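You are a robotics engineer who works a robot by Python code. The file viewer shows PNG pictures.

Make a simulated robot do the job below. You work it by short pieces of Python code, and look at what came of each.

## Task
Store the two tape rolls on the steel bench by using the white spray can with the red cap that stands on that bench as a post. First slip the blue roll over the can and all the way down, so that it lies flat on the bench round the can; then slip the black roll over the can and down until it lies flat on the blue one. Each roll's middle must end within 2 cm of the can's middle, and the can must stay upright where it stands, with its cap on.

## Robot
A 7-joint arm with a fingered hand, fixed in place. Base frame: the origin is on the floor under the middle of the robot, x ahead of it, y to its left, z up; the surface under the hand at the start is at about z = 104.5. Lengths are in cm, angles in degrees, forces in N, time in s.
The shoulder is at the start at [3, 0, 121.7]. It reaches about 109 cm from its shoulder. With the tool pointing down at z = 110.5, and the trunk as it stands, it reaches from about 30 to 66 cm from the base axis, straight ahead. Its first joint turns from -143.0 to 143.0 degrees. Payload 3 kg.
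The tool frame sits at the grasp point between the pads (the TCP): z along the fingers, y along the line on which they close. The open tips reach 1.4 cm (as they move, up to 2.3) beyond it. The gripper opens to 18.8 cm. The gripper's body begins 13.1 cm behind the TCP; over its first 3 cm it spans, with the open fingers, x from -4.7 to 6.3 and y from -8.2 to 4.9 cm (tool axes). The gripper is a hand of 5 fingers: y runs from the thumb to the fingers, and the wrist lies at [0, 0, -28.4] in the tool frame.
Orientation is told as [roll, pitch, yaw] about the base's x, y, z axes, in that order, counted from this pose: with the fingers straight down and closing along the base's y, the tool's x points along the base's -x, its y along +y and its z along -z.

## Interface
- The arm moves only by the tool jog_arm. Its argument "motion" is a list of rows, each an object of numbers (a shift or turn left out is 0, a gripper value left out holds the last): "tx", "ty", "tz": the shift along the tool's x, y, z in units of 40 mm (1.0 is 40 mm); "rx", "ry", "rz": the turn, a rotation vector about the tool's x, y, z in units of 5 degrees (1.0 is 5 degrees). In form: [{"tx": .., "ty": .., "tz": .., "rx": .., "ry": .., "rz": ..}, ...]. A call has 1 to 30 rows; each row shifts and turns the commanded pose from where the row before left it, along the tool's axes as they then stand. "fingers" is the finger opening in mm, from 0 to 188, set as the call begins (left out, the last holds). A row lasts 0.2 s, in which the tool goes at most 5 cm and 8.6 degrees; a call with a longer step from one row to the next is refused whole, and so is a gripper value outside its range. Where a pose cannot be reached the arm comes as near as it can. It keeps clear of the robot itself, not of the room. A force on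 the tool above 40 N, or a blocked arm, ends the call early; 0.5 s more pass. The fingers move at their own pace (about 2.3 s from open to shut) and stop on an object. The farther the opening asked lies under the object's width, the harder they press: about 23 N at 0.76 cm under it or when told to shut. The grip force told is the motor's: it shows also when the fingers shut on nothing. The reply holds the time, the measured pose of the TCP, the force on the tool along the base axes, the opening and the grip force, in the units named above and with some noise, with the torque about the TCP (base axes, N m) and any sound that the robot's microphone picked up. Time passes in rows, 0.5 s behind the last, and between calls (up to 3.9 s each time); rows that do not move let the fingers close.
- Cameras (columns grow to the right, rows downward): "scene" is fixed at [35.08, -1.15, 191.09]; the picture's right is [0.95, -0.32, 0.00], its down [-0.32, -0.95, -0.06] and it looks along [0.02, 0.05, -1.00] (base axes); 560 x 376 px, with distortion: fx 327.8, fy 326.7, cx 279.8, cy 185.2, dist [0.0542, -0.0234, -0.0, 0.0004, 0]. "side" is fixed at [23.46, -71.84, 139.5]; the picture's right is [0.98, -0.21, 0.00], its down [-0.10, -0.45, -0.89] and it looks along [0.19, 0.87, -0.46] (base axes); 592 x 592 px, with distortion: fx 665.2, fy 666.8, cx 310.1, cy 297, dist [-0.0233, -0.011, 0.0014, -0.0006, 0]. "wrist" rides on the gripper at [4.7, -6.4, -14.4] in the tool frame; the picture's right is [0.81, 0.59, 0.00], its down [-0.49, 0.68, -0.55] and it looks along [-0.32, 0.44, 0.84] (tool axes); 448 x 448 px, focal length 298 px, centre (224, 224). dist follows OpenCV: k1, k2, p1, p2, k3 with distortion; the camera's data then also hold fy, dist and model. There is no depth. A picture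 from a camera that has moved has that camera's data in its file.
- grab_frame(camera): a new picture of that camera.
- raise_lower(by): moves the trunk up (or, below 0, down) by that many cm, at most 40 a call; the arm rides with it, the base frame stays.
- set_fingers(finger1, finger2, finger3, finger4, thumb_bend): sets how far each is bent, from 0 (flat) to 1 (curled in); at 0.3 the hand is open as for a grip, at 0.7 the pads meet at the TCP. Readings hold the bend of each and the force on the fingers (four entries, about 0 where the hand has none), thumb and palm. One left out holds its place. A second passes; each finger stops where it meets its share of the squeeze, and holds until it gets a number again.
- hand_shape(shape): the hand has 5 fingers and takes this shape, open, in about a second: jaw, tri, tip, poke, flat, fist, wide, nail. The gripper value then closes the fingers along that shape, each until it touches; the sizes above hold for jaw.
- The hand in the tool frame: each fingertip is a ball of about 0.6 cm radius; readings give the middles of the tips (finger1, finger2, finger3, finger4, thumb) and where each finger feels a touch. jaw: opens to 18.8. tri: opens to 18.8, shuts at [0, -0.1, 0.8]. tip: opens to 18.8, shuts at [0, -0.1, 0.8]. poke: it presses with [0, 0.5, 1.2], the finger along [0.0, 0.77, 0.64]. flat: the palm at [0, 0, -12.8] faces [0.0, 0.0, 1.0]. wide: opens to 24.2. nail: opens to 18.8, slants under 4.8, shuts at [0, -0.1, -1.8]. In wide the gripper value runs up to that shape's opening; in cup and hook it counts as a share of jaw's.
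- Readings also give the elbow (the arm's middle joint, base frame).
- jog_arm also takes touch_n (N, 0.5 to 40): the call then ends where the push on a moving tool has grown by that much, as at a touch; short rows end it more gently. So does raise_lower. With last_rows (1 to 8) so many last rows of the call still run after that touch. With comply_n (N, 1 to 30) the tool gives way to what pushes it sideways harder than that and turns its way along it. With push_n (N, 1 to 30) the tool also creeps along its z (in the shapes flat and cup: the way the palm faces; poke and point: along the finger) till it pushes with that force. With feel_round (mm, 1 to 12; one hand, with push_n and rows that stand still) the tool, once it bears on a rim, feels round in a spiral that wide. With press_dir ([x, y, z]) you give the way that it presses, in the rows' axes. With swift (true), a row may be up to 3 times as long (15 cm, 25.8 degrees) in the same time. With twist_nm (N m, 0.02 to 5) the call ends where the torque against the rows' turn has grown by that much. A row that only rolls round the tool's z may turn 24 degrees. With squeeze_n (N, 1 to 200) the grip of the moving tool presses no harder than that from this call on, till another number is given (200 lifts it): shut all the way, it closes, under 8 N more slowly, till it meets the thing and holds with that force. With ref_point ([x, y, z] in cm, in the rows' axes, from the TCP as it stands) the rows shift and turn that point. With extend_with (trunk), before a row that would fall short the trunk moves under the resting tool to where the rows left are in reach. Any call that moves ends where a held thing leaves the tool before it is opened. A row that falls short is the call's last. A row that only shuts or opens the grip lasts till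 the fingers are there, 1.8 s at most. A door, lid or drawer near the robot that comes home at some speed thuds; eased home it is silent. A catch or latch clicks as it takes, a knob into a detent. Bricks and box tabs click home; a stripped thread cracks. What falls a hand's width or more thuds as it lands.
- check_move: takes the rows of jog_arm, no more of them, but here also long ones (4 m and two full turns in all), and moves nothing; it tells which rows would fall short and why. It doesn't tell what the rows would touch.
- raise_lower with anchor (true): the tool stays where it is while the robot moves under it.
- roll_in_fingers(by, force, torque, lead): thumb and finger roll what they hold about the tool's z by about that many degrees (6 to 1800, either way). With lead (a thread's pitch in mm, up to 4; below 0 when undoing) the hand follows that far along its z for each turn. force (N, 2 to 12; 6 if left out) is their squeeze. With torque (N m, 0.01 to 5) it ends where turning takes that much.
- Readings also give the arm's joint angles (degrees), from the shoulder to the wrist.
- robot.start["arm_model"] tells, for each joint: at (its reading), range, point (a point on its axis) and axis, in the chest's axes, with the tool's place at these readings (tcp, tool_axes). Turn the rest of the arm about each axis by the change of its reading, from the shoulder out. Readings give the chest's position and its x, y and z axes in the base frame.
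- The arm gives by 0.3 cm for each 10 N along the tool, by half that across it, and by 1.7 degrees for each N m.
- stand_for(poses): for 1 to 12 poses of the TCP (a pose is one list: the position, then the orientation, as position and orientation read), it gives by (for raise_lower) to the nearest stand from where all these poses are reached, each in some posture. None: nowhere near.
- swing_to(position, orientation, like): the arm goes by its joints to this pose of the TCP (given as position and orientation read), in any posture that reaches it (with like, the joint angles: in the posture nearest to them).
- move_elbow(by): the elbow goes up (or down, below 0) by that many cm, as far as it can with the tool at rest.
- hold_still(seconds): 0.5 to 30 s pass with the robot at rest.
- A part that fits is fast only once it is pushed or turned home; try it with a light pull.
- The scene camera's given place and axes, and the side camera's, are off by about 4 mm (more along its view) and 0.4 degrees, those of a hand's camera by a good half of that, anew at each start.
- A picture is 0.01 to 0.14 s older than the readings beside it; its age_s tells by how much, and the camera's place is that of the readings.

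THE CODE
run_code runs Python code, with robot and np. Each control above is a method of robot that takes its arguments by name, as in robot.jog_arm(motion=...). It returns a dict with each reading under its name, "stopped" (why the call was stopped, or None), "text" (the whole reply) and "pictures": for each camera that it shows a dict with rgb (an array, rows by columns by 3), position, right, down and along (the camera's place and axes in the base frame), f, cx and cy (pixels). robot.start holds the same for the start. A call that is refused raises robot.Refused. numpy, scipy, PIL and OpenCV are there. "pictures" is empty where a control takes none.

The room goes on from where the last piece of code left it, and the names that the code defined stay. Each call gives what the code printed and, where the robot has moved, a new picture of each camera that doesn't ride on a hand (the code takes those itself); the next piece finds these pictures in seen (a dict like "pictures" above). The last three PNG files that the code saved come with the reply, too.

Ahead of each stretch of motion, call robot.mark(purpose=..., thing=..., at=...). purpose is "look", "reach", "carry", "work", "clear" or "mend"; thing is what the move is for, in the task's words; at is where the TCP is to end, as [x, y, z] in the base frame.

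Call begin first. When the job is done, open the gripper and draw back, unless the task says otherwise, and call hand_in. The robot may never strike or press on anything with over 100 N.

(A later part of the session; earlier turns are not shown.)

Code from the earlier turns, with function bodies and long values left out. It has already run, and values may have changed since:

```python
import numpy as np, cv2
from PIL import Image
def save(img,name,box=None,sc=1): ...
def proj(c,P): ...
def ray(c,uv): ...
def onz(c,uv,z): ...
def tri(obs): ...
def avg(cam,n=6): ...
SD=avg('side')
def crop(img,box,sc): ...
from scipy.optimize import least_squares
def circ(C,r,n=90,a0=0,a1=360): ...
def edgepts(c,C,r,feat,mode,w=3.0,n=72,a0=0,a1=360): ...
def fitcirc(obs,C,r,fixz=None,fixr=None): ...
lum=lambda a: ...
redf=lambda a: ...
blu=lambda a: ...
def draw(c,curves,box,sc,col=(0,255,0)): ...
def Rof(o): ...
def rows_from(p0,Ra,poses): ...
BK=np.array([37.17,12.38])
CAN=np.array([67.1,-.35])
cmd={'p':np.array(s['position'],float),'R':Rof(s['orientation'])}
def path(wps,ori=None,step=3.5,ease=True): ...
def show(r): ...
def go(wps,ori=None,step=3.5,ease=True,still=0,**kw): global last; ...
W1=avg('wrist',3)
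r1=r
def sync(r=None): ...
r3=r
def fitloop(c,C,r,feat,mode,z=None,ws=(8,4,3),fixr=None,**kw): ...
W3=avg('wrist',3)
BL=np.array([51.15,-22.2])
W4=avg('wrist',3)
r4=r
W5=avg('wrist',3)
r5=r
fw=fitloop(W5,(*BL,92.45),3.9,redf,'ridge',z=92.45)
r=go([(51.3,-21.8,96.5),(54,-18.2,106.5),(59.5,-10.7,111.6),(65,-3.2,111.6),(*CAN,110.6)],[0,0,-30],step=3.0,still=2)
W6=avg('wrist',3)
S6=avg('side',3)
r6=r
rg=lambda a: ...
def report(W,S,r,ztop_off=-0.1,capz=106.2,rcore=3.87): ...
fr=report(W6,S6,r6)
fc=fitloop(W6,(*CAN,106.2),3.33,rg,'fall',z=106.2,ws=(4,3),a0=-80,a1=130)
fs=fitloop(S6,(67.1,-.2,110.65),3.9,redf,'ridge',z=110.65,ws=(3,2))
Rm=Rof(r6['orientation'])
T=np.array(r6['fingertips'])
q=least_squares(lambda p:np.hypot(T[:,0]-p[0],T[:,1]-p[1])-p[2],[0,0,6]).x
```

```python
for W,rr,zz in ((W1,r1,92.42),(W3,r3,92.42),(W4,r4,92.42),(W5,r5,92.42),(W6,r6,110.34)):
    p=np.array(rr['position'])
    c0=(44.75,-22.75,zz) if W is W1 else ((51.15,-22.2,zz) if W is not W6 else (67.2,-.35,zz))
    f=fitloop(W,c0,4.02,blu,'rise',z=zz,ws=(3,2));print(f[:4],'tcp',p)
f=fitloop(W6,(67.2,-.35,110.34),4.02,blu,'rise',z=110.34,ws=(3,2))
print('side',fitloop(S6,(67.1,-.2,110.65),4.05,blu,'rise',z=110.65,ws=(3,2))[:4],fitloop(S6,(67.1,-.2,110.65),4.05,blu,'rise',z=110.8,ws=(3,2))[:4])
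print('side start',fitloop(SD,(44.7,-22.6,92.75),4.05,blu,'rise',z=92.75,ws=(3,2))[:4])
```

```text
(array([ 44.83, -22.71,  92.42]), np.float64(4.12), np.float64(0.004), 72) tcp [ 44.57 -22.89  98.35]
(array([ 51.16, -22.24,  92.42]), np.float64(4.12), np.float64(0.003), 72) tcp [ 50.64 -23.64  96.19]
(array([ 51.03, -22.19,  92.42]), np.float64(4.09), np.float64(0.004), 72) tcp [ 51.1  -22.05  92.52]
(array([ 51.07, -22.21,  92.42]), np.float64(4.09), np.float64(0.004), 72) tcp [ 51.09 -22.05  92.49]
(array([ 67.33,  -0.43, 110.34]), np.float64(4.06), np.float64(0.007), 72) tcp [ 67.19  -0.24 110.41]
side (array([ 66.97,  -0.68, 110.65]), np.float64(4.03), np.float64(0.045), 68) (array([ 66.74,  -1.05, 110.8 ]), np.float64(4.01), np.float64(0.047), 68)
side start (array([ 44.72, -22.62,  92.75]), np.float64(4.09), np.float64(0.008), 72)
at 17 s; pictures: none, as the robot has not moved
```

```python
p=cmd['p'].copy();print(p)
d=np.array([-.22,.04,0])
r=go([p+d+[0,0,-1],p+d+[0,0,-3],p+d+[0,0,-8.5]],step=0.6,ease=False,touch_n=3)
W7=avg('wrist',3);S7=avg('side',3);r7=r
Image.fromarray(draw(W7,[circ((67.14,-.38,106.05),3.3)],(0,0,448,448),2)).save('a.png')
Image.fromarray(crop(S7['rgb'],(440,100,592,380),4)).save('b.png')
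```

```text
[ 67.1   -0.35 110.6 ]
clock: 21.0
position: [67.0, -0.33, 101.79]
orientation: [-0.5, 0.4, -30.5]
wrist_force: [-0.2, 0.7, -0.7]
moment: [0.04, 0.02, 0.01]
width: 10.08
gripper_force: 16.3
shape: jaw
bend: [0.49, 0.47, 0.47, 0.48, 0.49]
finger forces: [13.3, 14.1, 15.4, 14.6, 13.9, 0.1]
fingertips: [[5.2, -1.72, 0.71], [3.49, 4.77, 0.58], [-3.69, 4.93, 0.7], [-5.7, -1.82, 0.75], [-0.04, -5.49, 0.69]]
touch: [[4.94, -1.62, 0.73], [3.18, 4.6, 0.74], [-3.38, 4.73, 0.62], [-5.29, -1.87, 0.79], [-0.09, -5.2, 0.68]]
joint angles: [-3.8, 29.4, 2.7, 1.0, -0.3, 29.5, -61.2]
elbow: [47.24, 0.32, 138.9]
joints allow a turn about the tool's z of: [230.0, -110.0]
trunk travel left (down, up): [-32.5, 16.5]
chest position: [-0.08, -0.01, 130.14]
chest axes: [[1.0, 0.0, 0.0], [0.0, 1.0, 0.0], [0.0, 0.0, 1.0]]
at 21 s; pictures: scene, side, a.png, b.png
```

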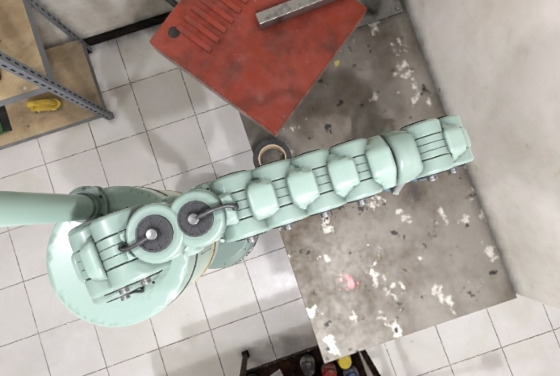

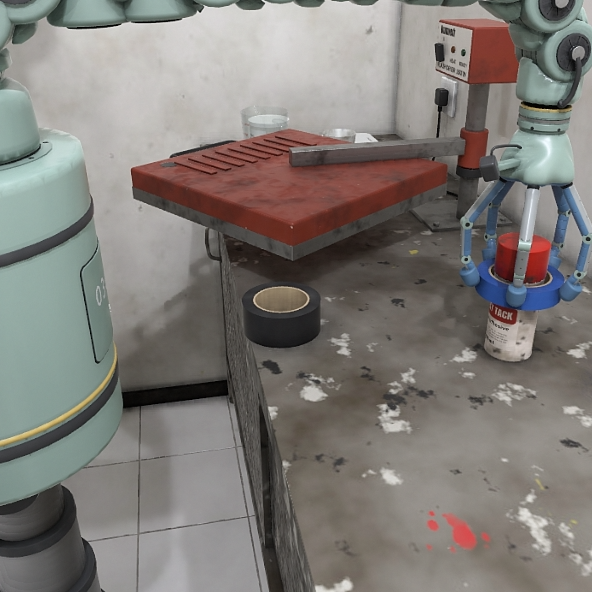

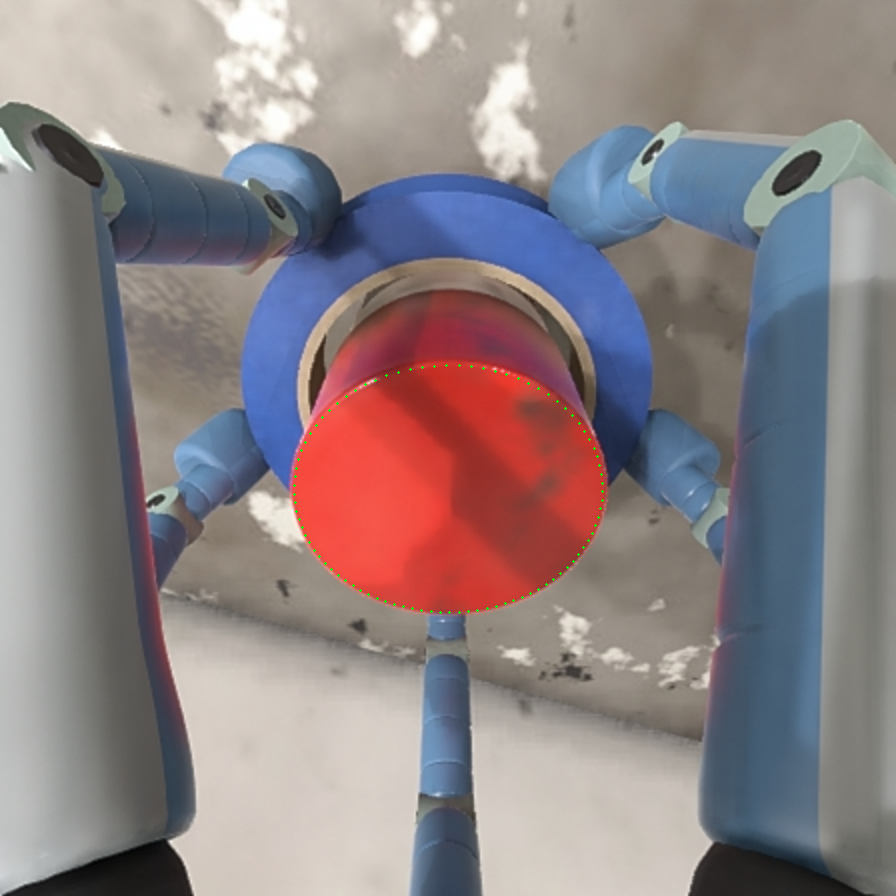

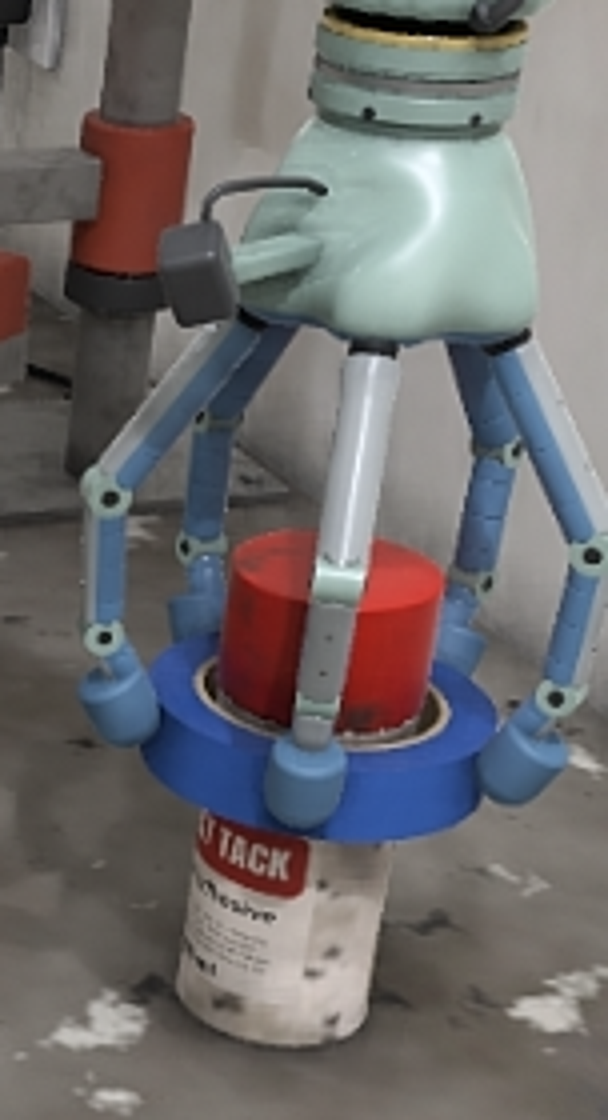

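```python
def infinger(c,r,k,uv):
    Rm=Rof(r['orientation']);p=np.array(r['position']);t=np.array(r['fingertips'][k]);e=np.array([t[0],t[1],0]);e/=np.linalg.norm(e)
    n=Rm@np.cross(e,[0,0,1]);d=ray(c,uv);X=c['position']+d*(((p-c['position'])@n)/(d@n))[:,None]
    L=(X-p)@Rm
    return np.stack([L@e,L[:,2]],1).round(2)
f5=lambda x,y:(360+x/5-.5,300+y/5-.5)
print('f4',infinger(seen['side'],r5,3,[f5(945,658),f5(812,335),f5(778,348),f5(845,315),f5(910,630),f5(800,400)]))
f4=lambda x,y:(440+x/4-.5,100+y/4-.5)
print('f1',infinger(S7,r7,0,[f4(110,498),f4(253,320),f4(265,333),f4(130,487)]))
print('f4',infinger(S7,r7,3,[f4(593,555),f4(507,347),f4(487,357),f4(575,540)]))
fc=fitloop(W7,(67.14,-.38,106.05),3.3,rg,'fall',fixr=3.3,ws=(4,3),a0=-60,a1=110);print('cap',fc[:4])
print(fitcirc([fc[4],fitloop(W6,(*CAN,106.2),3.33,rg,'fall',z=106.2,ws=(4,3),a0=-80,a1=130)[4]],(67.14,-.38,106.05),3.3))
Rm=Rof(r7['orientation']);print('palm',np.array(r7['position'])+Rm@[0,0,-12.5])
print('roll',fitloop(W7,(67.2,-.45,101.62),4.09,blu,'rise',z=101.62,ws=(3,2),a0=110,a1=300)[:4])
```

```text
f4 [[  7.5   -6.66]
 [  4.01 -12.64]
 [  3.42 -12.13]
 [  4.54 -13.28]
 [  6.77  -6.99]
 [  3.99 -11.17]]
f1 [[  7.78  -7.02]
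 [  4.03 -12.89]
 [  3.6  -12.48]
 [  7.18  -7.39]]
f4 [[  7.48  -7.04]
 [  3.83 -12.85]
 [  3.3  -12.43]
 [  6.88  -7.38]]
cap (array([ 67.04,  -0.4 , 106.19]), 3.3, np.float64(0.005), 72)
(array([ 67.08,  -0.4 , 106.17,   3.29]), np.float64(0.008))
palm [ 67.130551    -0.28030106 114.28921943]
roll (array([ 67.19,  -0.4 , 101.62]), np.float64(4.14), np.float64(0.003), 72)
at 21 s; pictures: none, as the robot has not moved
```

```python
p=cmd['p'].copy()
r=go([p+[-.07,-.03,-6.6]],step=0.6,ease=False,touch_n=2.5) if False else None
ps=[(p+np.array([-.07,-.04,0])*min(1,z/3)+[0,0,-z],cmd['R']) for z in list(np.arange(.6,6.7,.6))+[7.0,7.3,7.55,7.75]]
r=robot.jog_arm(motion=rows_from(cmd['p'],cmd['R'],ps),touch_n=2.5);last=r;print(r['text'])
if r['stopped'] is None: cmd['p']=ps[-1][0]
else: cmd['p']=np.array(r['position'])
W8=avg('wrist',3);S8=avg('side',3);r8=r
Image.fromarray(draw(W8,[],(0,0,448,448),2)).save('a.png')
Image.fromarray(draw(S8,[circ((67.0,-.2,106.45),3.37,40)],(440,170,592,400),5)).save('b.png')
```

```text
clock: 24.9
position: [66.85, -0.37, 94.07]
orientation: [-0.4, 0.3, -30.6]
wrist_force: [0.5, 0.7, -1.3]
moment: [0.01, 0.01, 0.0]
width: 10.08
gripper_force: 16.0
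shape: jaw
bend: [0.49, 0.47, 0.47, 0.48, 0.49]
finger forces: [12.9, 14.1, 15.5, 14.7, 13.4, 0.0]
fingertips: [[5.2, -1.72, 0.71], [3.49, 4.77, 0.58], [-3.69, 4.93, 0.7], [-5.63, -1.77, 0.72], [-0.04, -5.49, 0.69]]
touch: [[4.88, -1.63, 0.65], [3.26, 4.53, 0.68], [-3.42, 4.68, 0.69], [-5.35, -1.83, 0.65], [-0.03, -5.25, 0.7]]
joint angles: [-3.1, 32.8, 2.3, -0.4, 0.5, 27.9, -61.0]
elbow: [47.93, 0.35, 132.75]
joints allow a turn about the tool's z of: [230.0, -110.0]
trunk travel left (down, up): [-32.5, 16.5]
chest position: [-0.08, -0.01, 130.14]
chest axes: [[1.0, 0.0, -0.0001], [0.0, 1.0, 0.0], [0.0001, 0.0, 1.0]]
at 25 s; pictures: scene, side, a.png, b.png
```

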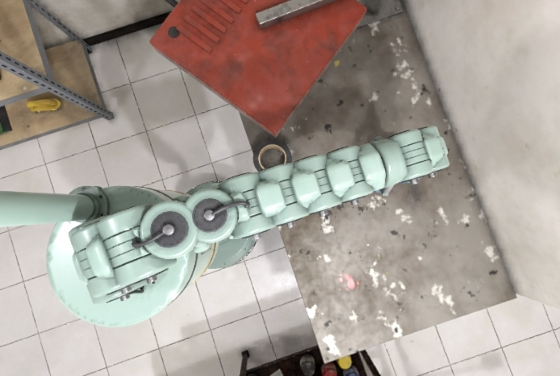

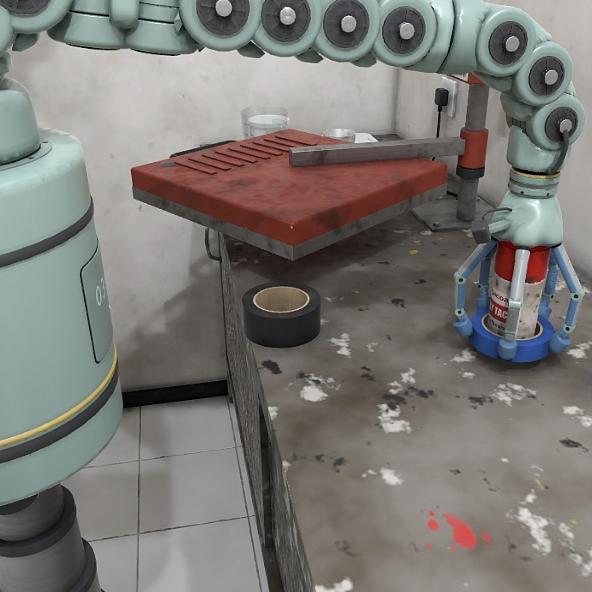

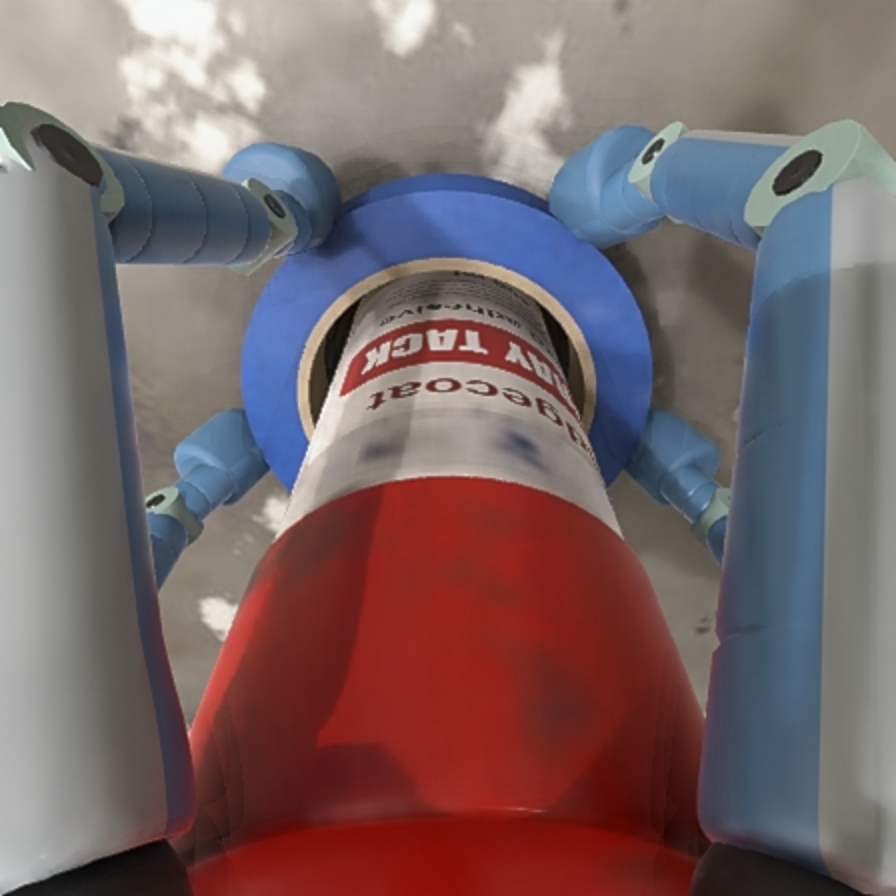

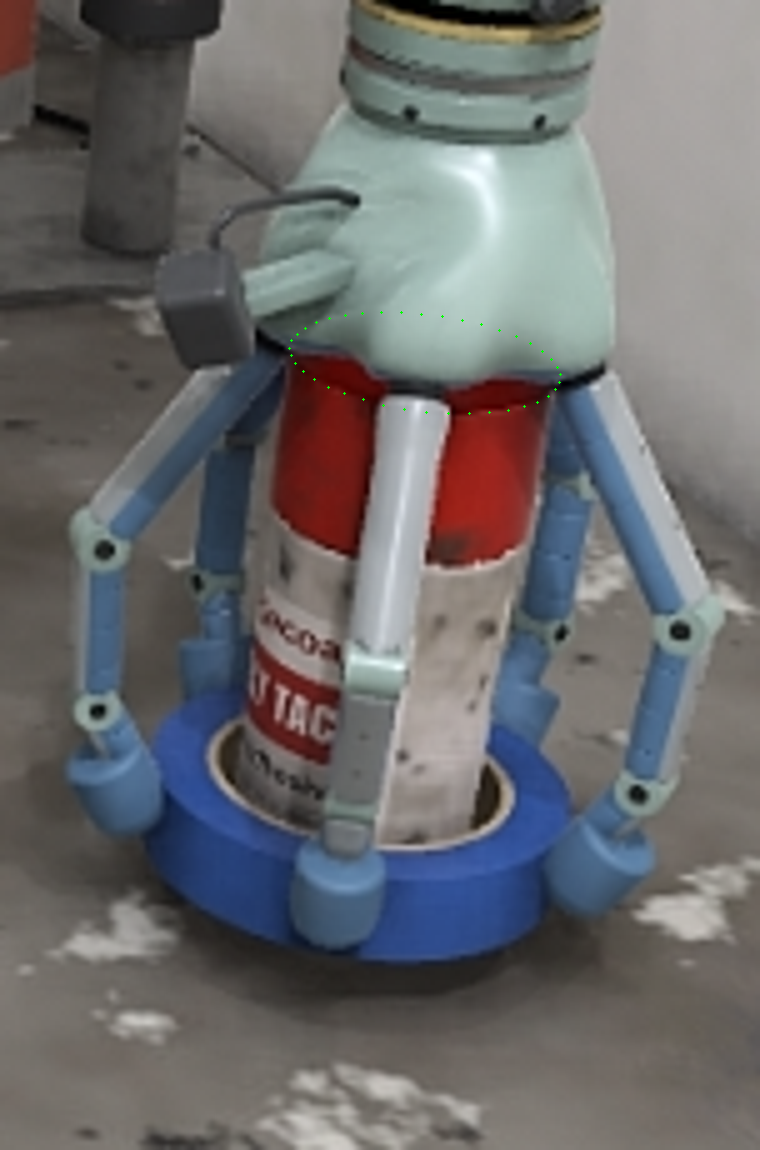

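```python
robot.mark(purpose='clear',thing='blue tape roll',at=[66.9,-0.4,109.5])
r=robot.jog_arm(motion=[{'tx':0}],fingers=140);last=r;print(r['text'])
W9=avg('wrist',2);S9=avg('side',2);r9=r
Image.fromarray(draw(W9,[],(0,0,448,448),2)).save('a.png')
Image.fromarray(draw(S9,[circ((67.0,-.2,106.45),3.37,40),circ((67.0,-.2,92.75),5.6,60)],(440,170,592,400),5)).save('b.png')
SC9=avg('scene',2)
print('black',fitloop(S9,(37.16,12.57,94.9),3.9,lum,'ridge',z=94.9,ws=(3,2))[:4])
```

```text
clock: 26.6
position: [66.84, -0.38, 94.07]
orientation: [-0.4, 0.3, -30.6]
wrist_force: [-0.5, 0.0, 0.7]
mean force: [0.03, 0.12, -0.39]
moment: [0.02, 0.02, 0.02]
width: 14.05
gripper_force: 0.1
shape: jaw
bend: [0.4, 0.4, 0.4, 0.4, 0.4]
finger forces: [0.0, 0.0, 0.1, 0.1, 0.0, 0.0]
fingertips: [[7.18, -2.29, 0.85], [4.43, 6.22, 0.81], [-4.51, 6.17, 0.68], [-7.27, -2.39, 0.74], [0.14, -7.59, 0.82]]
joint angles: [-3.1, 32.8, 2.3, -0.3, 0.5, 27.8, -61.0]
elbow: [47.93, 0.35, 132.75]
joints allow a turn about the tool's z of: [230.0, -110.0]
trunk travel left (down, up): [-32.5, 16.5]
chest position: [-0.09, -0.01, 130.14]
chest axes: [[1.0, 0.0, 0.0], [0.0, 1.0, 0.0], [0.0, 0.0, 1.0]]
black (array([37.15, 12.56, 94.9 ]), np.float64(3.9), np.float64(0.026), 72)
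at 27 s; pictures: scene, side, a.png, b.png
```

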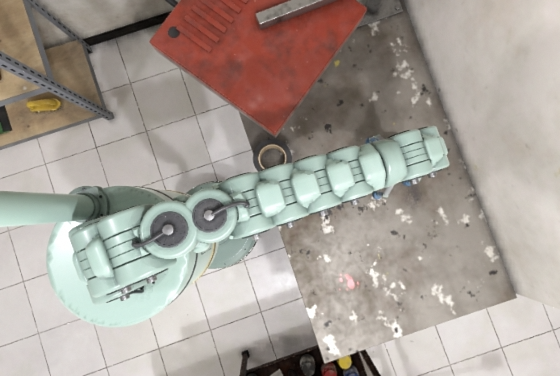

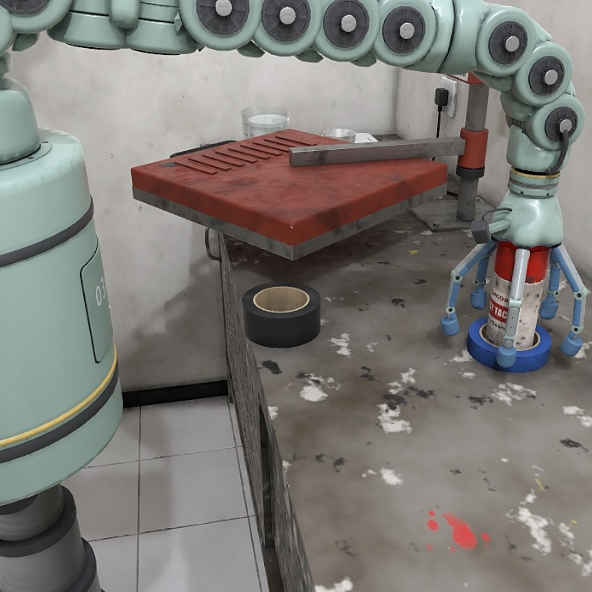

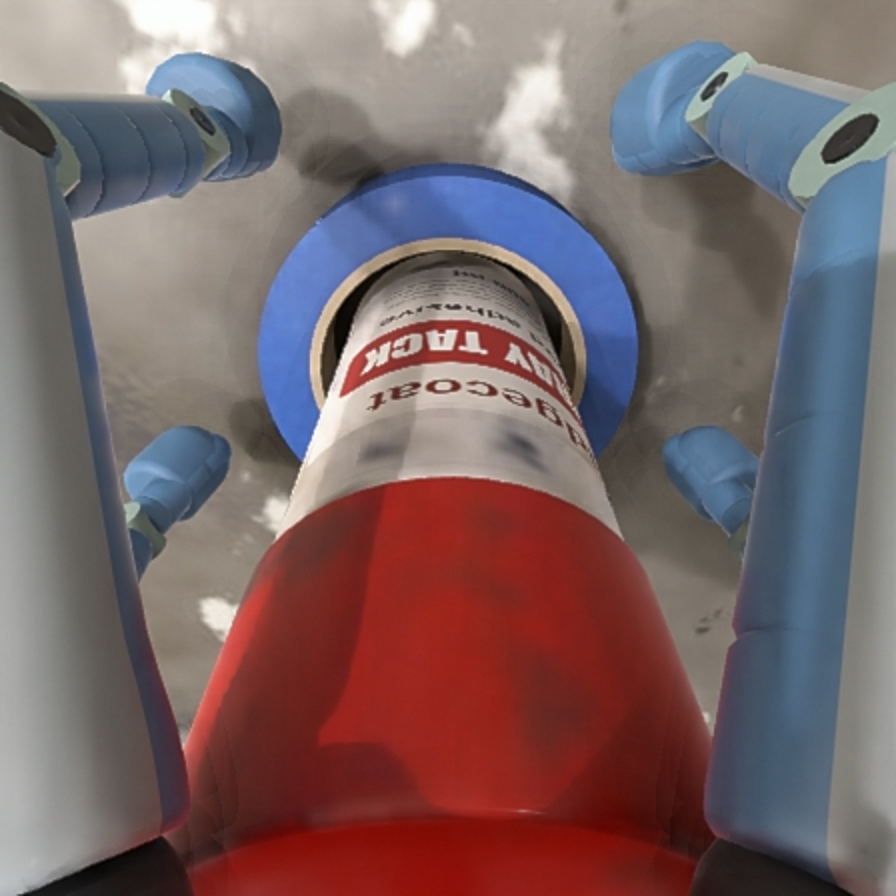

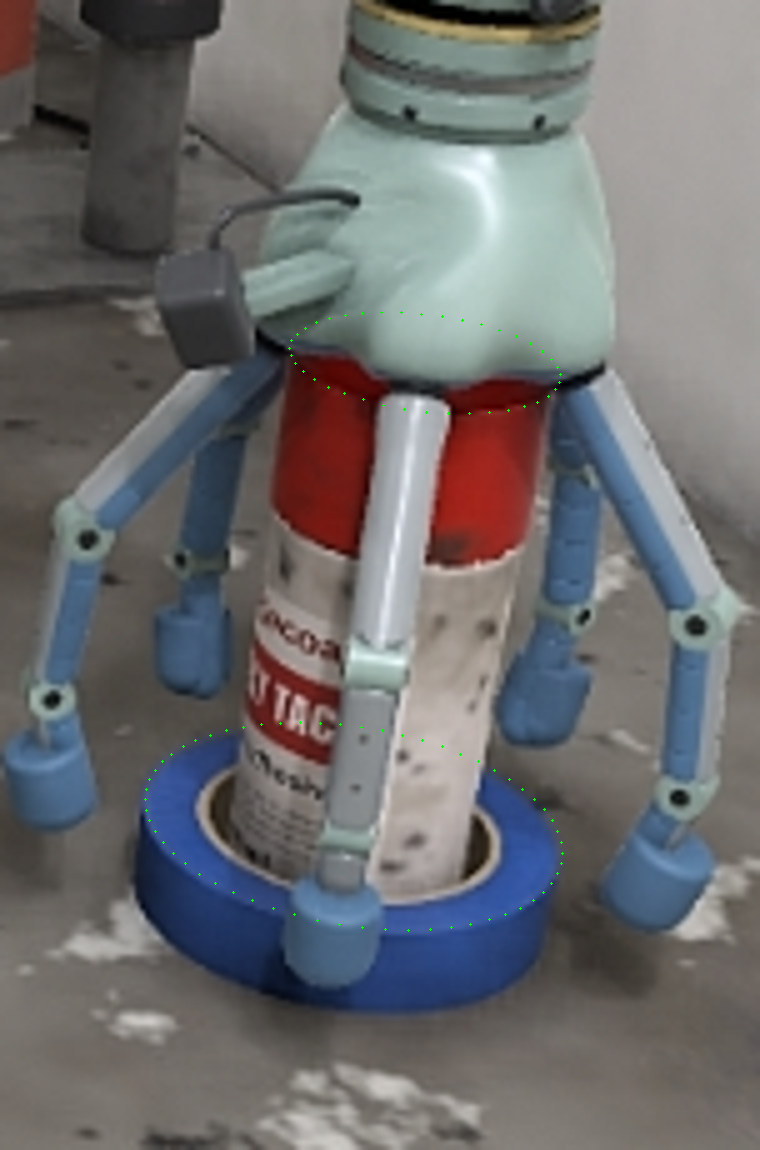

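```python
print('f1',infinger(S9,r9,0,[(440+x/5-.5,170+y/5-.5) for x,y in [(88,538),(52,700),(50,785)]]))
print('f4',infinger(S9,r9,3,[(440+x/5-.5,170+y/5-.5) for x,y in [(695,624),(678,797),(657,880)]]))
K=np.array([39.85,16.8]);eA=np.array([np.cos(np.radians(125.5)),np.sin(np.radians(125.5))]);eB=np.array([eA[1],-eA[0]])
prof=np.array([[4,-12.8],[8.2,-7.1],[8.5,-2.3],[8.0,.4]])
pp=np.concatenate([np.linspace(prof[i],prof[i+1],10) for i in range(3)])
angs=np.radians([-18,54,126,198,-90])
HP=np.concatenate([np.stack([pp[:,0]*np.cos(a),pp[:,0]*np.sin(a),pp[:,1]],1) for a in angs])
def dplate(X):
    u=(X[:,:2]-K)@eA;v=(X[:,:2]-K)@eB
    return np.sqrt(np.maximum(-u,0)**2+np.maximum(-v,0)**2+np.maximum(np.maximum(X[:,2]-104.6,98.3-X[:,2]),0)**2)
def dcyl(X,c,r,top): return np.hypot(np.maximum(np.hypot(X[:,0]-c[0],X[:,1]-c[1])-r,0),np.maximum(X[:,2]-top,0))
def clear(p,R):
    X=HP@R.T+p
    return (dplate(X).min()-1).round(1),(dcyl(X,CAN,3.3,106.2).min()-1).round(1),(dcyl(X,BK,5.65,94.8).min()-1).round(1)
for yaw in range(-30,-5,3): print(yaw,[clear(np.array([BK[0]-o*.2,BK[1]-o,93.9]),Rof([0,0,yaw]))[0] for o in (0,.5)])
p=cmd['p'].copy();print(p)
wp=[p+[0,0,5],p+[-.3,0,12],(63,.8,110.6),(54,3.2,110.2),(43,6.3,105),(37.6,9.3,100),(37.1,11.3,98.3)]
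ps=path(wp,[0,0,-17],step=3.5)
for q,R in ps: print(q.round(1),clear(q,R))
print(robot.check_move(motion=rows_from(cmd['p'],cmd['R'],ps+[((*BK,93.9),ps[-1][1])]))['text'])
```

```text
f1 [[ 8.12 -7.28]
 [ 8.58 -2.42]
 [ 8.36  0.21]]
f4 [[ 7.87 -7.3 ]
 [ 8.35 -2.46]
 [ 8.27  0.06]]
-30 [np.float64(-0.4), np.float64(0.0)]
-27 [np.float64(0.0), np.float64(0.4)]
-24 [np.float64(0.4), np.float64(0.8)]
-21 [np.float64(0.8), np.float64(1.2)]
-18 [np.float64(1.0), np.float64(1.3)]
-15 [np.float64(0.5), np.float64(0.9)]
-12 [np.float64(0.1), np.float64(0.4)]
-9 [np.float64(-0.3), np.float64(0.0)]
-6 [np.float64(-0.8), np.float64(-0.4)]
[66.81 -0.35 94.35]
[66.8 -0.3 95.5] (np.float64(21.2), np.float64(0.6), np.float64(17.6))
[66.8 -0.3 97.7] (np.float64(21.2), np.float64(1.9), np.float64(18.0))
[ 66.8  -0.3 101.1] (np.float64(21.1), np.float64(3.4), np.float64(18.8))
[ 66.7  -0.3 104.5] (np.float64(21.1), np.float64(3.3), np.float64(19.9))
[ 66.   -0.2 107.8] (np.float64(21.0), np.float64(3.0), np.float64(21.1))
[ 63.9   0.5 110.3] (np.float64(19.7), np.float64(3.2), np.float64(21.0))
[ 60.8   1.4 110.6] (np.float64(17.2), np.float64(3.0), np.float64(19.1))
[ 57.5   2.3 110.4] (np.float64(14.7), np.float64(3.0), np.float64(17.1))
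[ 54.2   3.1 110.2] (np.float64(12.2), np.float64(4.2), np.float64(15.5))
[ 51.    4.  109.5] (np.float64(9.5), np.float64(6.3), np.float64(13.9))
[ 48.    4.7 108.2] (np.float64(6.8), np.float64(8.7), np.float64(12.1))
[ 45.2   5.5 106.5] (np.float64(4.0), np.float64(11.2), np.float64(10.3))
[ 42.5   6.5 104.7] (np.float64(1.6), np.float64(13.6), np.float64(8.5))
[ 40.    7.5 102.7] (np.float64(1.7), np.float64(16.2), np.float64(6.5))
[ 37.9   8.9 100.5] (np.float64(2.7), np.float64(18.5), np.float64(4.3))
[37.2 10.4 99. ] (np.float64(2.4), np.float64(19.4), np.float64(2.8))
[37.1 11.3 98.3] (np.float64(1.7), np.float64(19.7), np.float64(2.4))
every row is in reach
fingertips at the last pose, as now bent (base frame): [[29.8, 12.4, 93.1], [34.9, 19.7, 93.0], [43.5, 17.1, 93.1], [43.6, 8.0, 93.0], [35.1, 5.2, 93.1]]
at 27 s; pictures: scene, side
```

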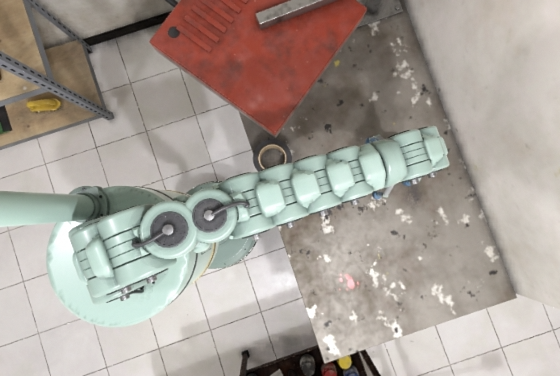

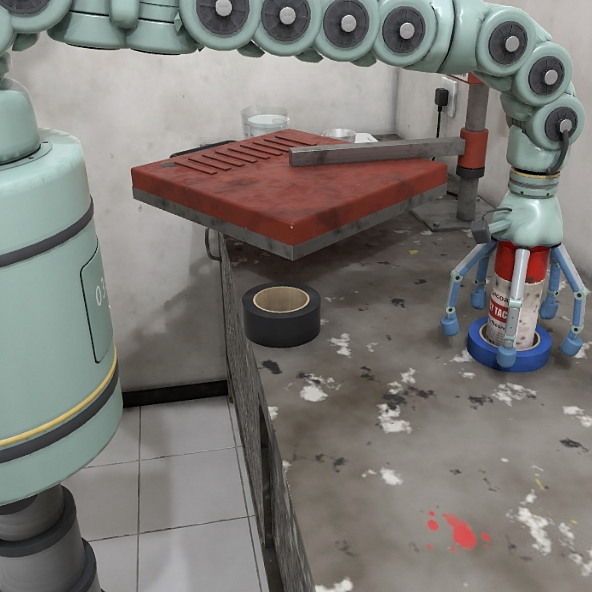

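```python
p=cmd['p'].copy()
r=go([p+[0,0,8],p+[-.2,0,13],p+[-1.2,.2,15.6]],step=3.5)
robot.mark(purpose='reach',thing='black tape roll',at=[37.1,12.1,93.9])
wp=[(60,.8,110.8),(52,2.2,109.6),(43,4.2,105.3),(37.8,7.5,100.8),(36.9,10.6,98.3)]
ps=path(wp,[0,0,-19],step=3.5)
cl=np.array([clear(q,R) for q,R in ps]);print(cl.min(0))
assert cl.min()>1.5
r=go(wp,[0,0,-19],step=3.5,still=1)
W10=avg('wrist',3);S10=avg('side',3);r10=r
Image.fromarray(draw(W10,[circ((*BK,94.7),3.92),circ((*BK,94.7),5.65),np.array([[*(K+eA*t),z] for t in np.arange(0,10,.3) for z in (104.3,98.6)]+[[*(K+eB*t),z] for t in np.arange(0,10,.3) for z in (104.3,98.6)])],(0,0,448,448),2)).save('a.png')
Image.fromarray(crop(S10['rgb'],(180,120,400,370),4)).save('b.png')
```

```text
clock: 28.3
position: [65.7, -0.27, 109.71]
orientation: [-0.2, 0.1, -30.5]
wrist_force: [0.3, 0.2, -0.6]
moment: [0.01, -0.01, 0.0]
width: 14.05
gripper_force: 0.1
shape: jaw
bend: [0.4, 0.4, 0.4, 0.4, 0.4]
finger forces: [0.0, 0.0, 0.1, 0.0, 0.1, 0.0]
fingertips: [[7.18, -2.29, 0.85], [4.43, 6.22, 0.81], [-4.51, 6.17, 0.68], [-7.27, -2.39, 0.74], [0.14, -7.59, 0.82]]
joint angles: [-2.7, 25.3, 1.9, 3.4, -1.1, 30.3, -60.4]
elbow: [45.97, 0.26, 146.3]
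joints allow a turn about the tool's z of: [240.0, -120.0]
trunk travel left (down, up): [-32.5, 16.5]
chest position: [-0.1, -0.01, 130.14]
chest axes: [[1.0, 0.0, 0.0001], [0.0, 1.0, 0.0], [-0.0001, 0.0, 1.0]]
[2.3 3.3 2.2]
clock: 31.3
position: [36.97, 10.75, 98.24]
orientation: [-0.4, 0.4, -19.7]
wrist_force: [0.1, 0.7, 0.5]
moment: [0.02, 0.0, -0.01]
width: 14.05
gripper_force: 0.0
shape: jaw
bend: [0.4, 0.4, 0.4, 0.4, 0.4]
finger forces: [0.0, 0.1, 0.0, 0.0, 0.0, 0.1]
fingertips: [[7.18, -2.29, 0.85], [4.43, 6.22, 0.81], [-4.44, 6.18, 0.78], [-7.27, -2.39, 0.74], [0.14, -7.59, 0.82]]
joint angles: [-17.5, 14.4, -0.4, 31.5, 2.5, 3.8, -54.7]
elbow: [34.04, 10.08, 150.07]
joints allow a turn about the tool's z of: [280.0, -170.0]
trunk travel left (down, up): [-32.5, 16.5]
chest position: [-0.1, -0.01, 130.14]
chest axes: [[1.0, 0.0, 0.0001], [0.0, 1.0, 0.0], [-0.0001, 0.0, 1.0]]
at 31 s; pictures: scene, side, a.png, b.png
```

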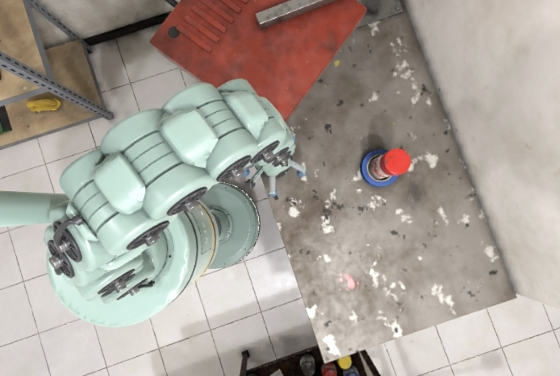

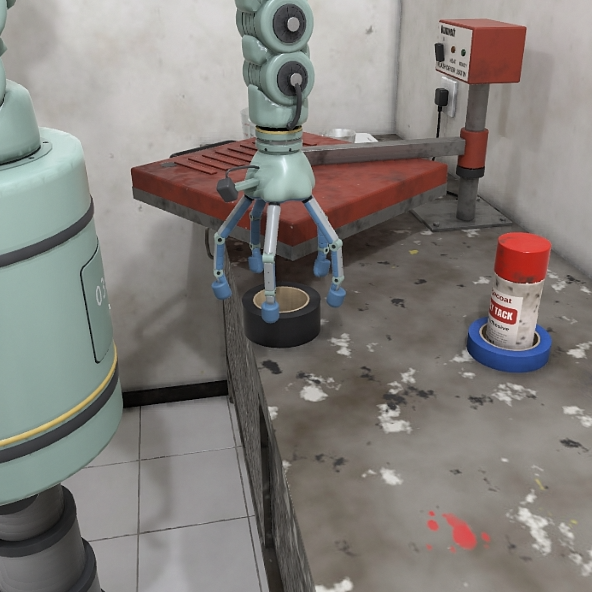

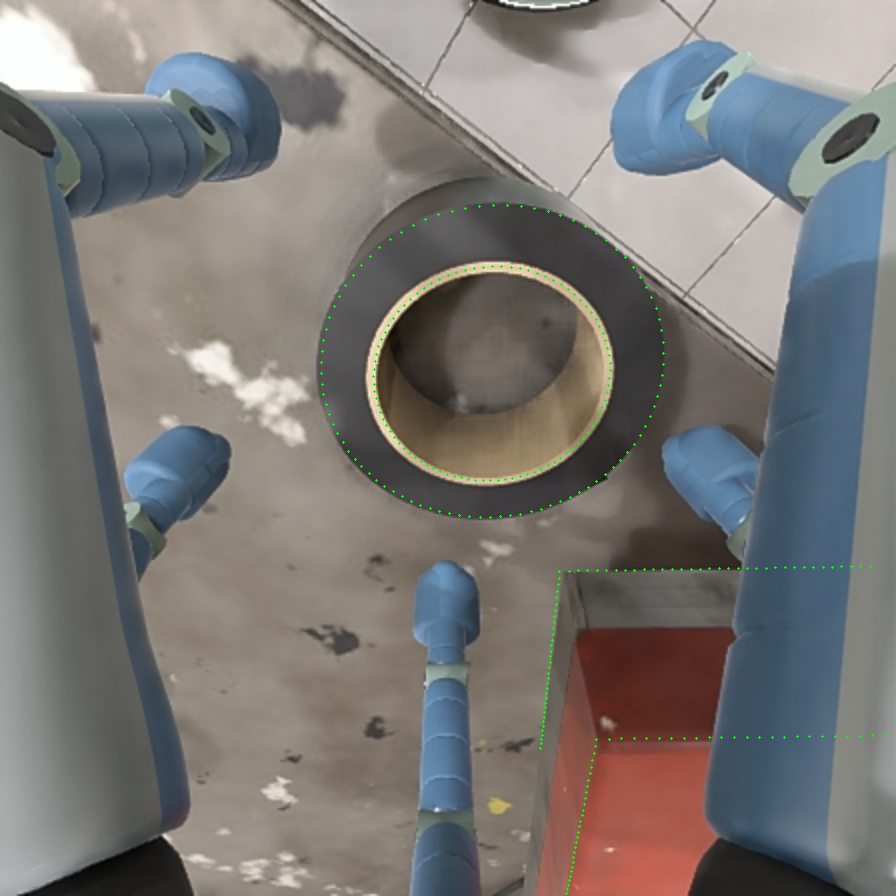

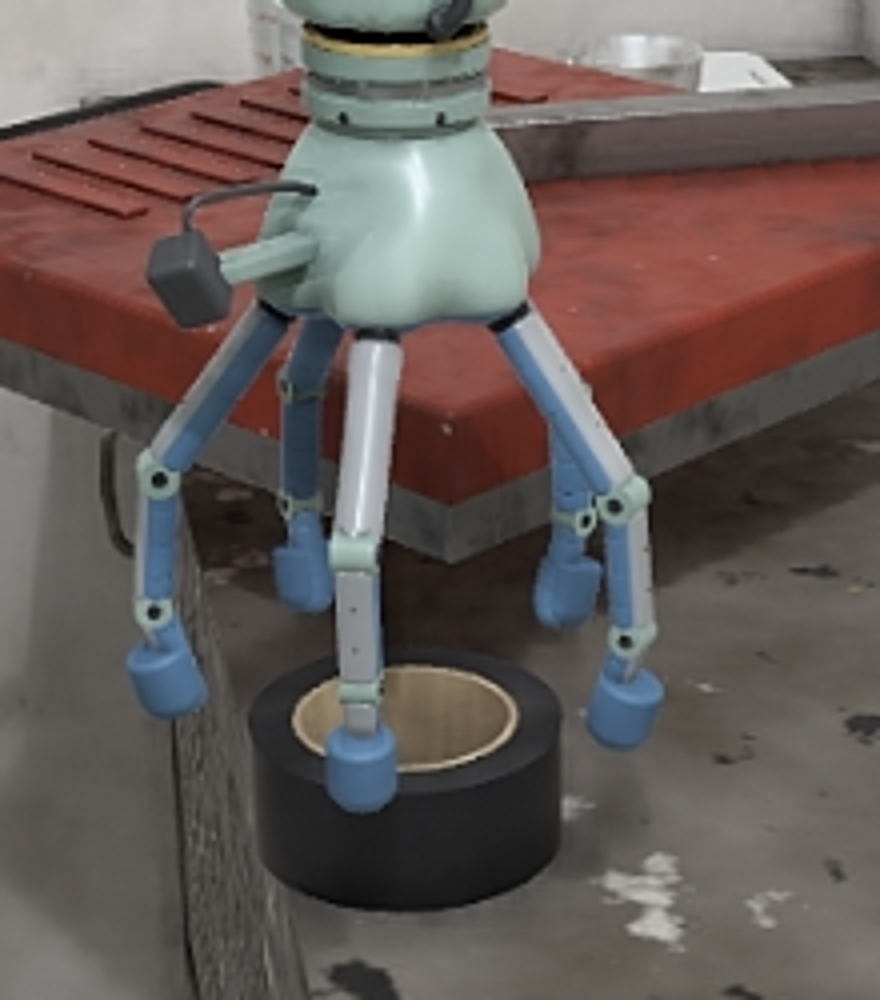

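```python
f=fitloop(W10,(*BK,94.7),4.11,redf,'fall',fixr=4.11,ws=(3,2));print(f[:4])
print(fitloop(W10,(*BK,94.7),4.11,redf,'fall',z=94.8,ws=(3,2))[:4])
BK=f[0][:2].copy()
off=cmd['p']-np.array(r10['position']);print(off)
assert np.linalg.norm(BK-[37.17,12.38])<.4
T=np.array([BK[0],BK[1]-.12,93.8])
wp=[T+[-.03,-.3,3.0]+off,T+[0,0,1.8]+off,T+off]
ps=path(wp,None,step=.6,ease=False);print(np.array([clear(q-off,R) for q,R in ps]).min(0))
r=go(wp,None,step=.6,ease=False,touch_n=3)
W11=avg('wrist',3);S11=avg('side',2);r11=r
f=fitloop(W11,f[0],4.11,redf,'fall',fixr=4.11,ws=(4,2));print(f[:4])
Image.fromarray(draw(W11,[circ(f[0],4.11),circ(f[0],5.75)],(0,0,448,448),2)).save('a.png')
Image.fromarray(crop(S11['rgb'],(180,120,400,370),4)).save('b.png')
```

```text
(array([37.25, 12.37, 94.68]), 4.11, np.float64(0.005), 72)
(array([37.2 , 12.33, 94.8 ]), np.float64(4.08), np.float64(0.005), 72)
[-0.07 -0.15  0.06]
[ 1.1 19.8  1.2]
clock: 33.7
position: [37.18, 12.11, 93.74]
orientation: [-0.1, 0.5, -19.7]
wrist_force: [0.3, -0.4, 0.3]
moment: [0.04, 0.01, -0.02]
width: 14.05
gripper_force: 0.1
shape: jaw
bend: [0.4, 0.4, 0.4, 0.4, 0.4]
finger forces: [0.1, 0.0, 0.0, 0.1, 0.0, 0.0]
fingertips: [[7.18, -2.29, 0.85], [4.43, 6.22, 0.81], [-4.44, 6.18, 0.78], [-7.27, -2.39, 0.74], [0.14, -7.59, 0.82]]
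joint angles: [-19.4, 17.2, -0.2, 30.6, 2.9, 2.2, -53.5]
elbow: [35.61, 11.92, 145.99]
joints allow a turn about the tool's z of: [280.0, -180.0]
trunk travel left (down, up): [-32.5, 16.5]
chest position: [-0.09, -0.01, 130.14]
chest axes: [[1.0, 0.0, 0.0], [0.0, 1.0, 0.0], [0.0, 0.0, 1.0]]
(array([37.16, 12.44, 94.66]), 4.11, np.float64(0.005), 72)
at 34 s; pictures: scene, side, a.png, b.png
```

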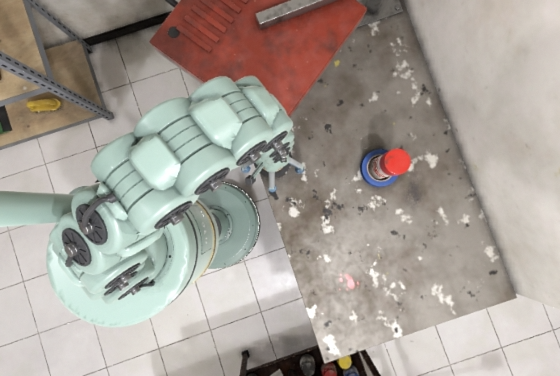

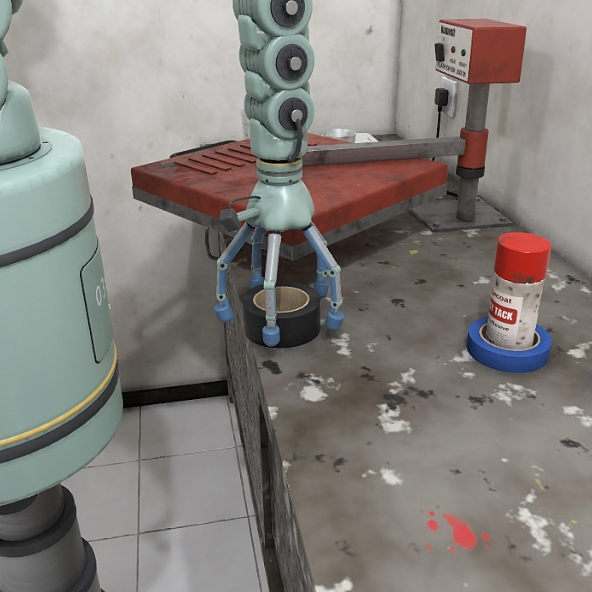

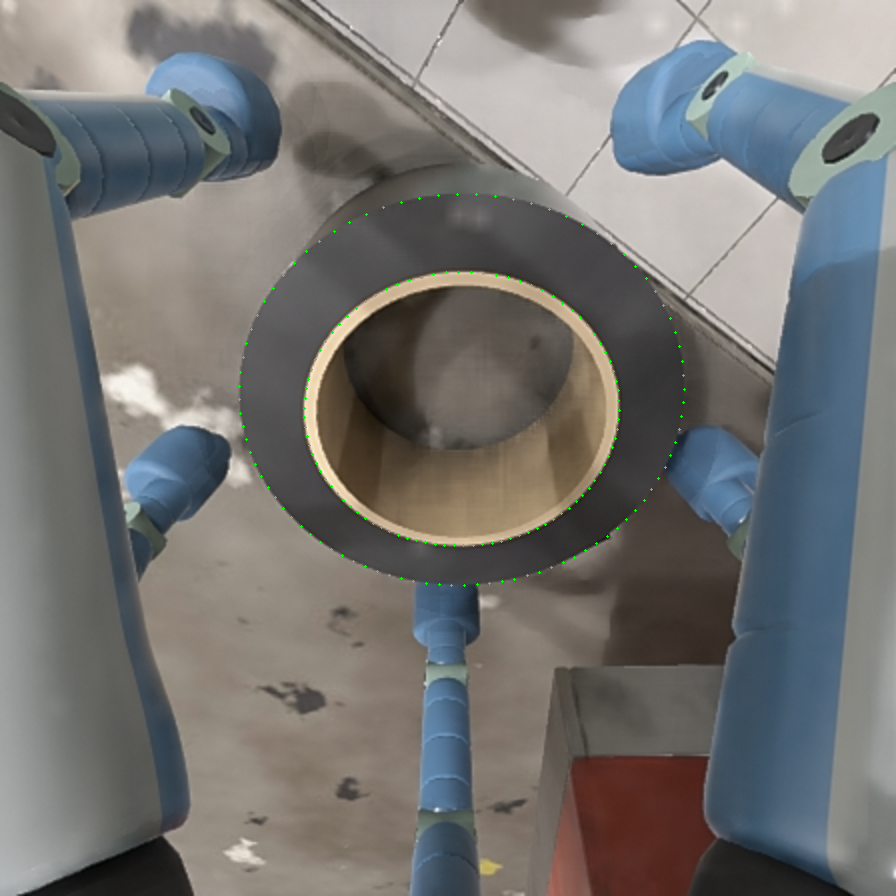

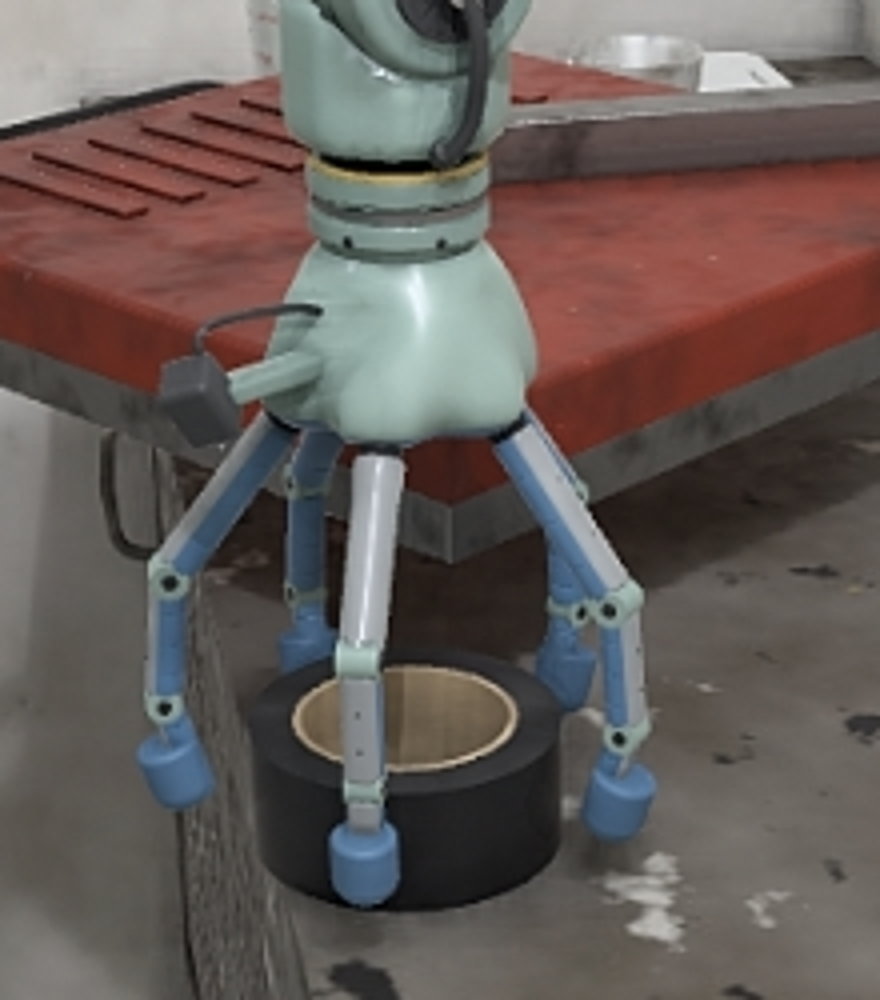

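```python
r=robot.jog_arm(motion=[{'tx':0}],fingers=0,squeeze_n=16);last=r
print(r['text'])
W12=avg('wrist',3);r12=r
f=fitloop(W12,f[0],4.11,redf,'fall',fixr=4.11,ws=(4,2));print(f[:4])
bk_tool=(f[0]-np.array(r['position']))@Rof(r['orientation']);print('roll top centre in tool',bk_tool, 'base off',f[0]-np.array(r['position']))
Image.fromarray(draw(W12,[circ(f[0],4.11),circ(f[0],5.75)],(0,0,448,448),2)).save('a.png')
```

```text
clock: 36.4
position: [37.17, 12.11, 93.73]
orientation: [-0.1, 0.5, -19.6]
wrist_force: [0.1, 0.4, -0.1]
mean force: [-0.09, -0.13, 0.16]
moment: [0.05, 0.01, 0.0]
width: 10.22
gripper_force: 15.8
shape: jaw
bend: [0.48, 0.45, 0.46, 0.48, 0.49]
finger forces: [14.1, 13.8, 13.8, 13.3, 12.8, 0.1]
fingertips: [[5.59, -1.83, 0.72], [3.85, 5.2, 0.84], [-3.69, 5.14, 0.83], [-5.49, -1.78, 0.69], [0.07, -5.47, 0.71]]
touch: [[5.16, -1.6, 0.65], [3.59, 4.9, 0.75], [-3.49, 4.79, 0.83], [-5.21, -1.62, 0.69], [-0.07, -5.13, 0.71]]
joint angles: [-19.4, 17.2, -0.2, 30.6, 2.9, 2.2, -53.6]
elbow: [35.67, 11.55, 145.78]
joints allow a turn about the tool's z of: [280.0, -180.0]
trunk travel left (down, up): [-32.5, 16.5]
chest position: [-0.09, -0.01, 130.14]
chest axes: [[1.0, 0.0, 0.0], [0.0, 1.0, 0.0], [0.0, 0.0, 1.0]]
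(array([37.16, 12.39, 94.65]), 4.11, np.float64(0.005), 72)
roll top centre in tool [ 0.11137149  0.25881711 -0.91951623] base off [-0.01  0.28  0.92]
at 36 s; pictures: scene, side, a.png
```

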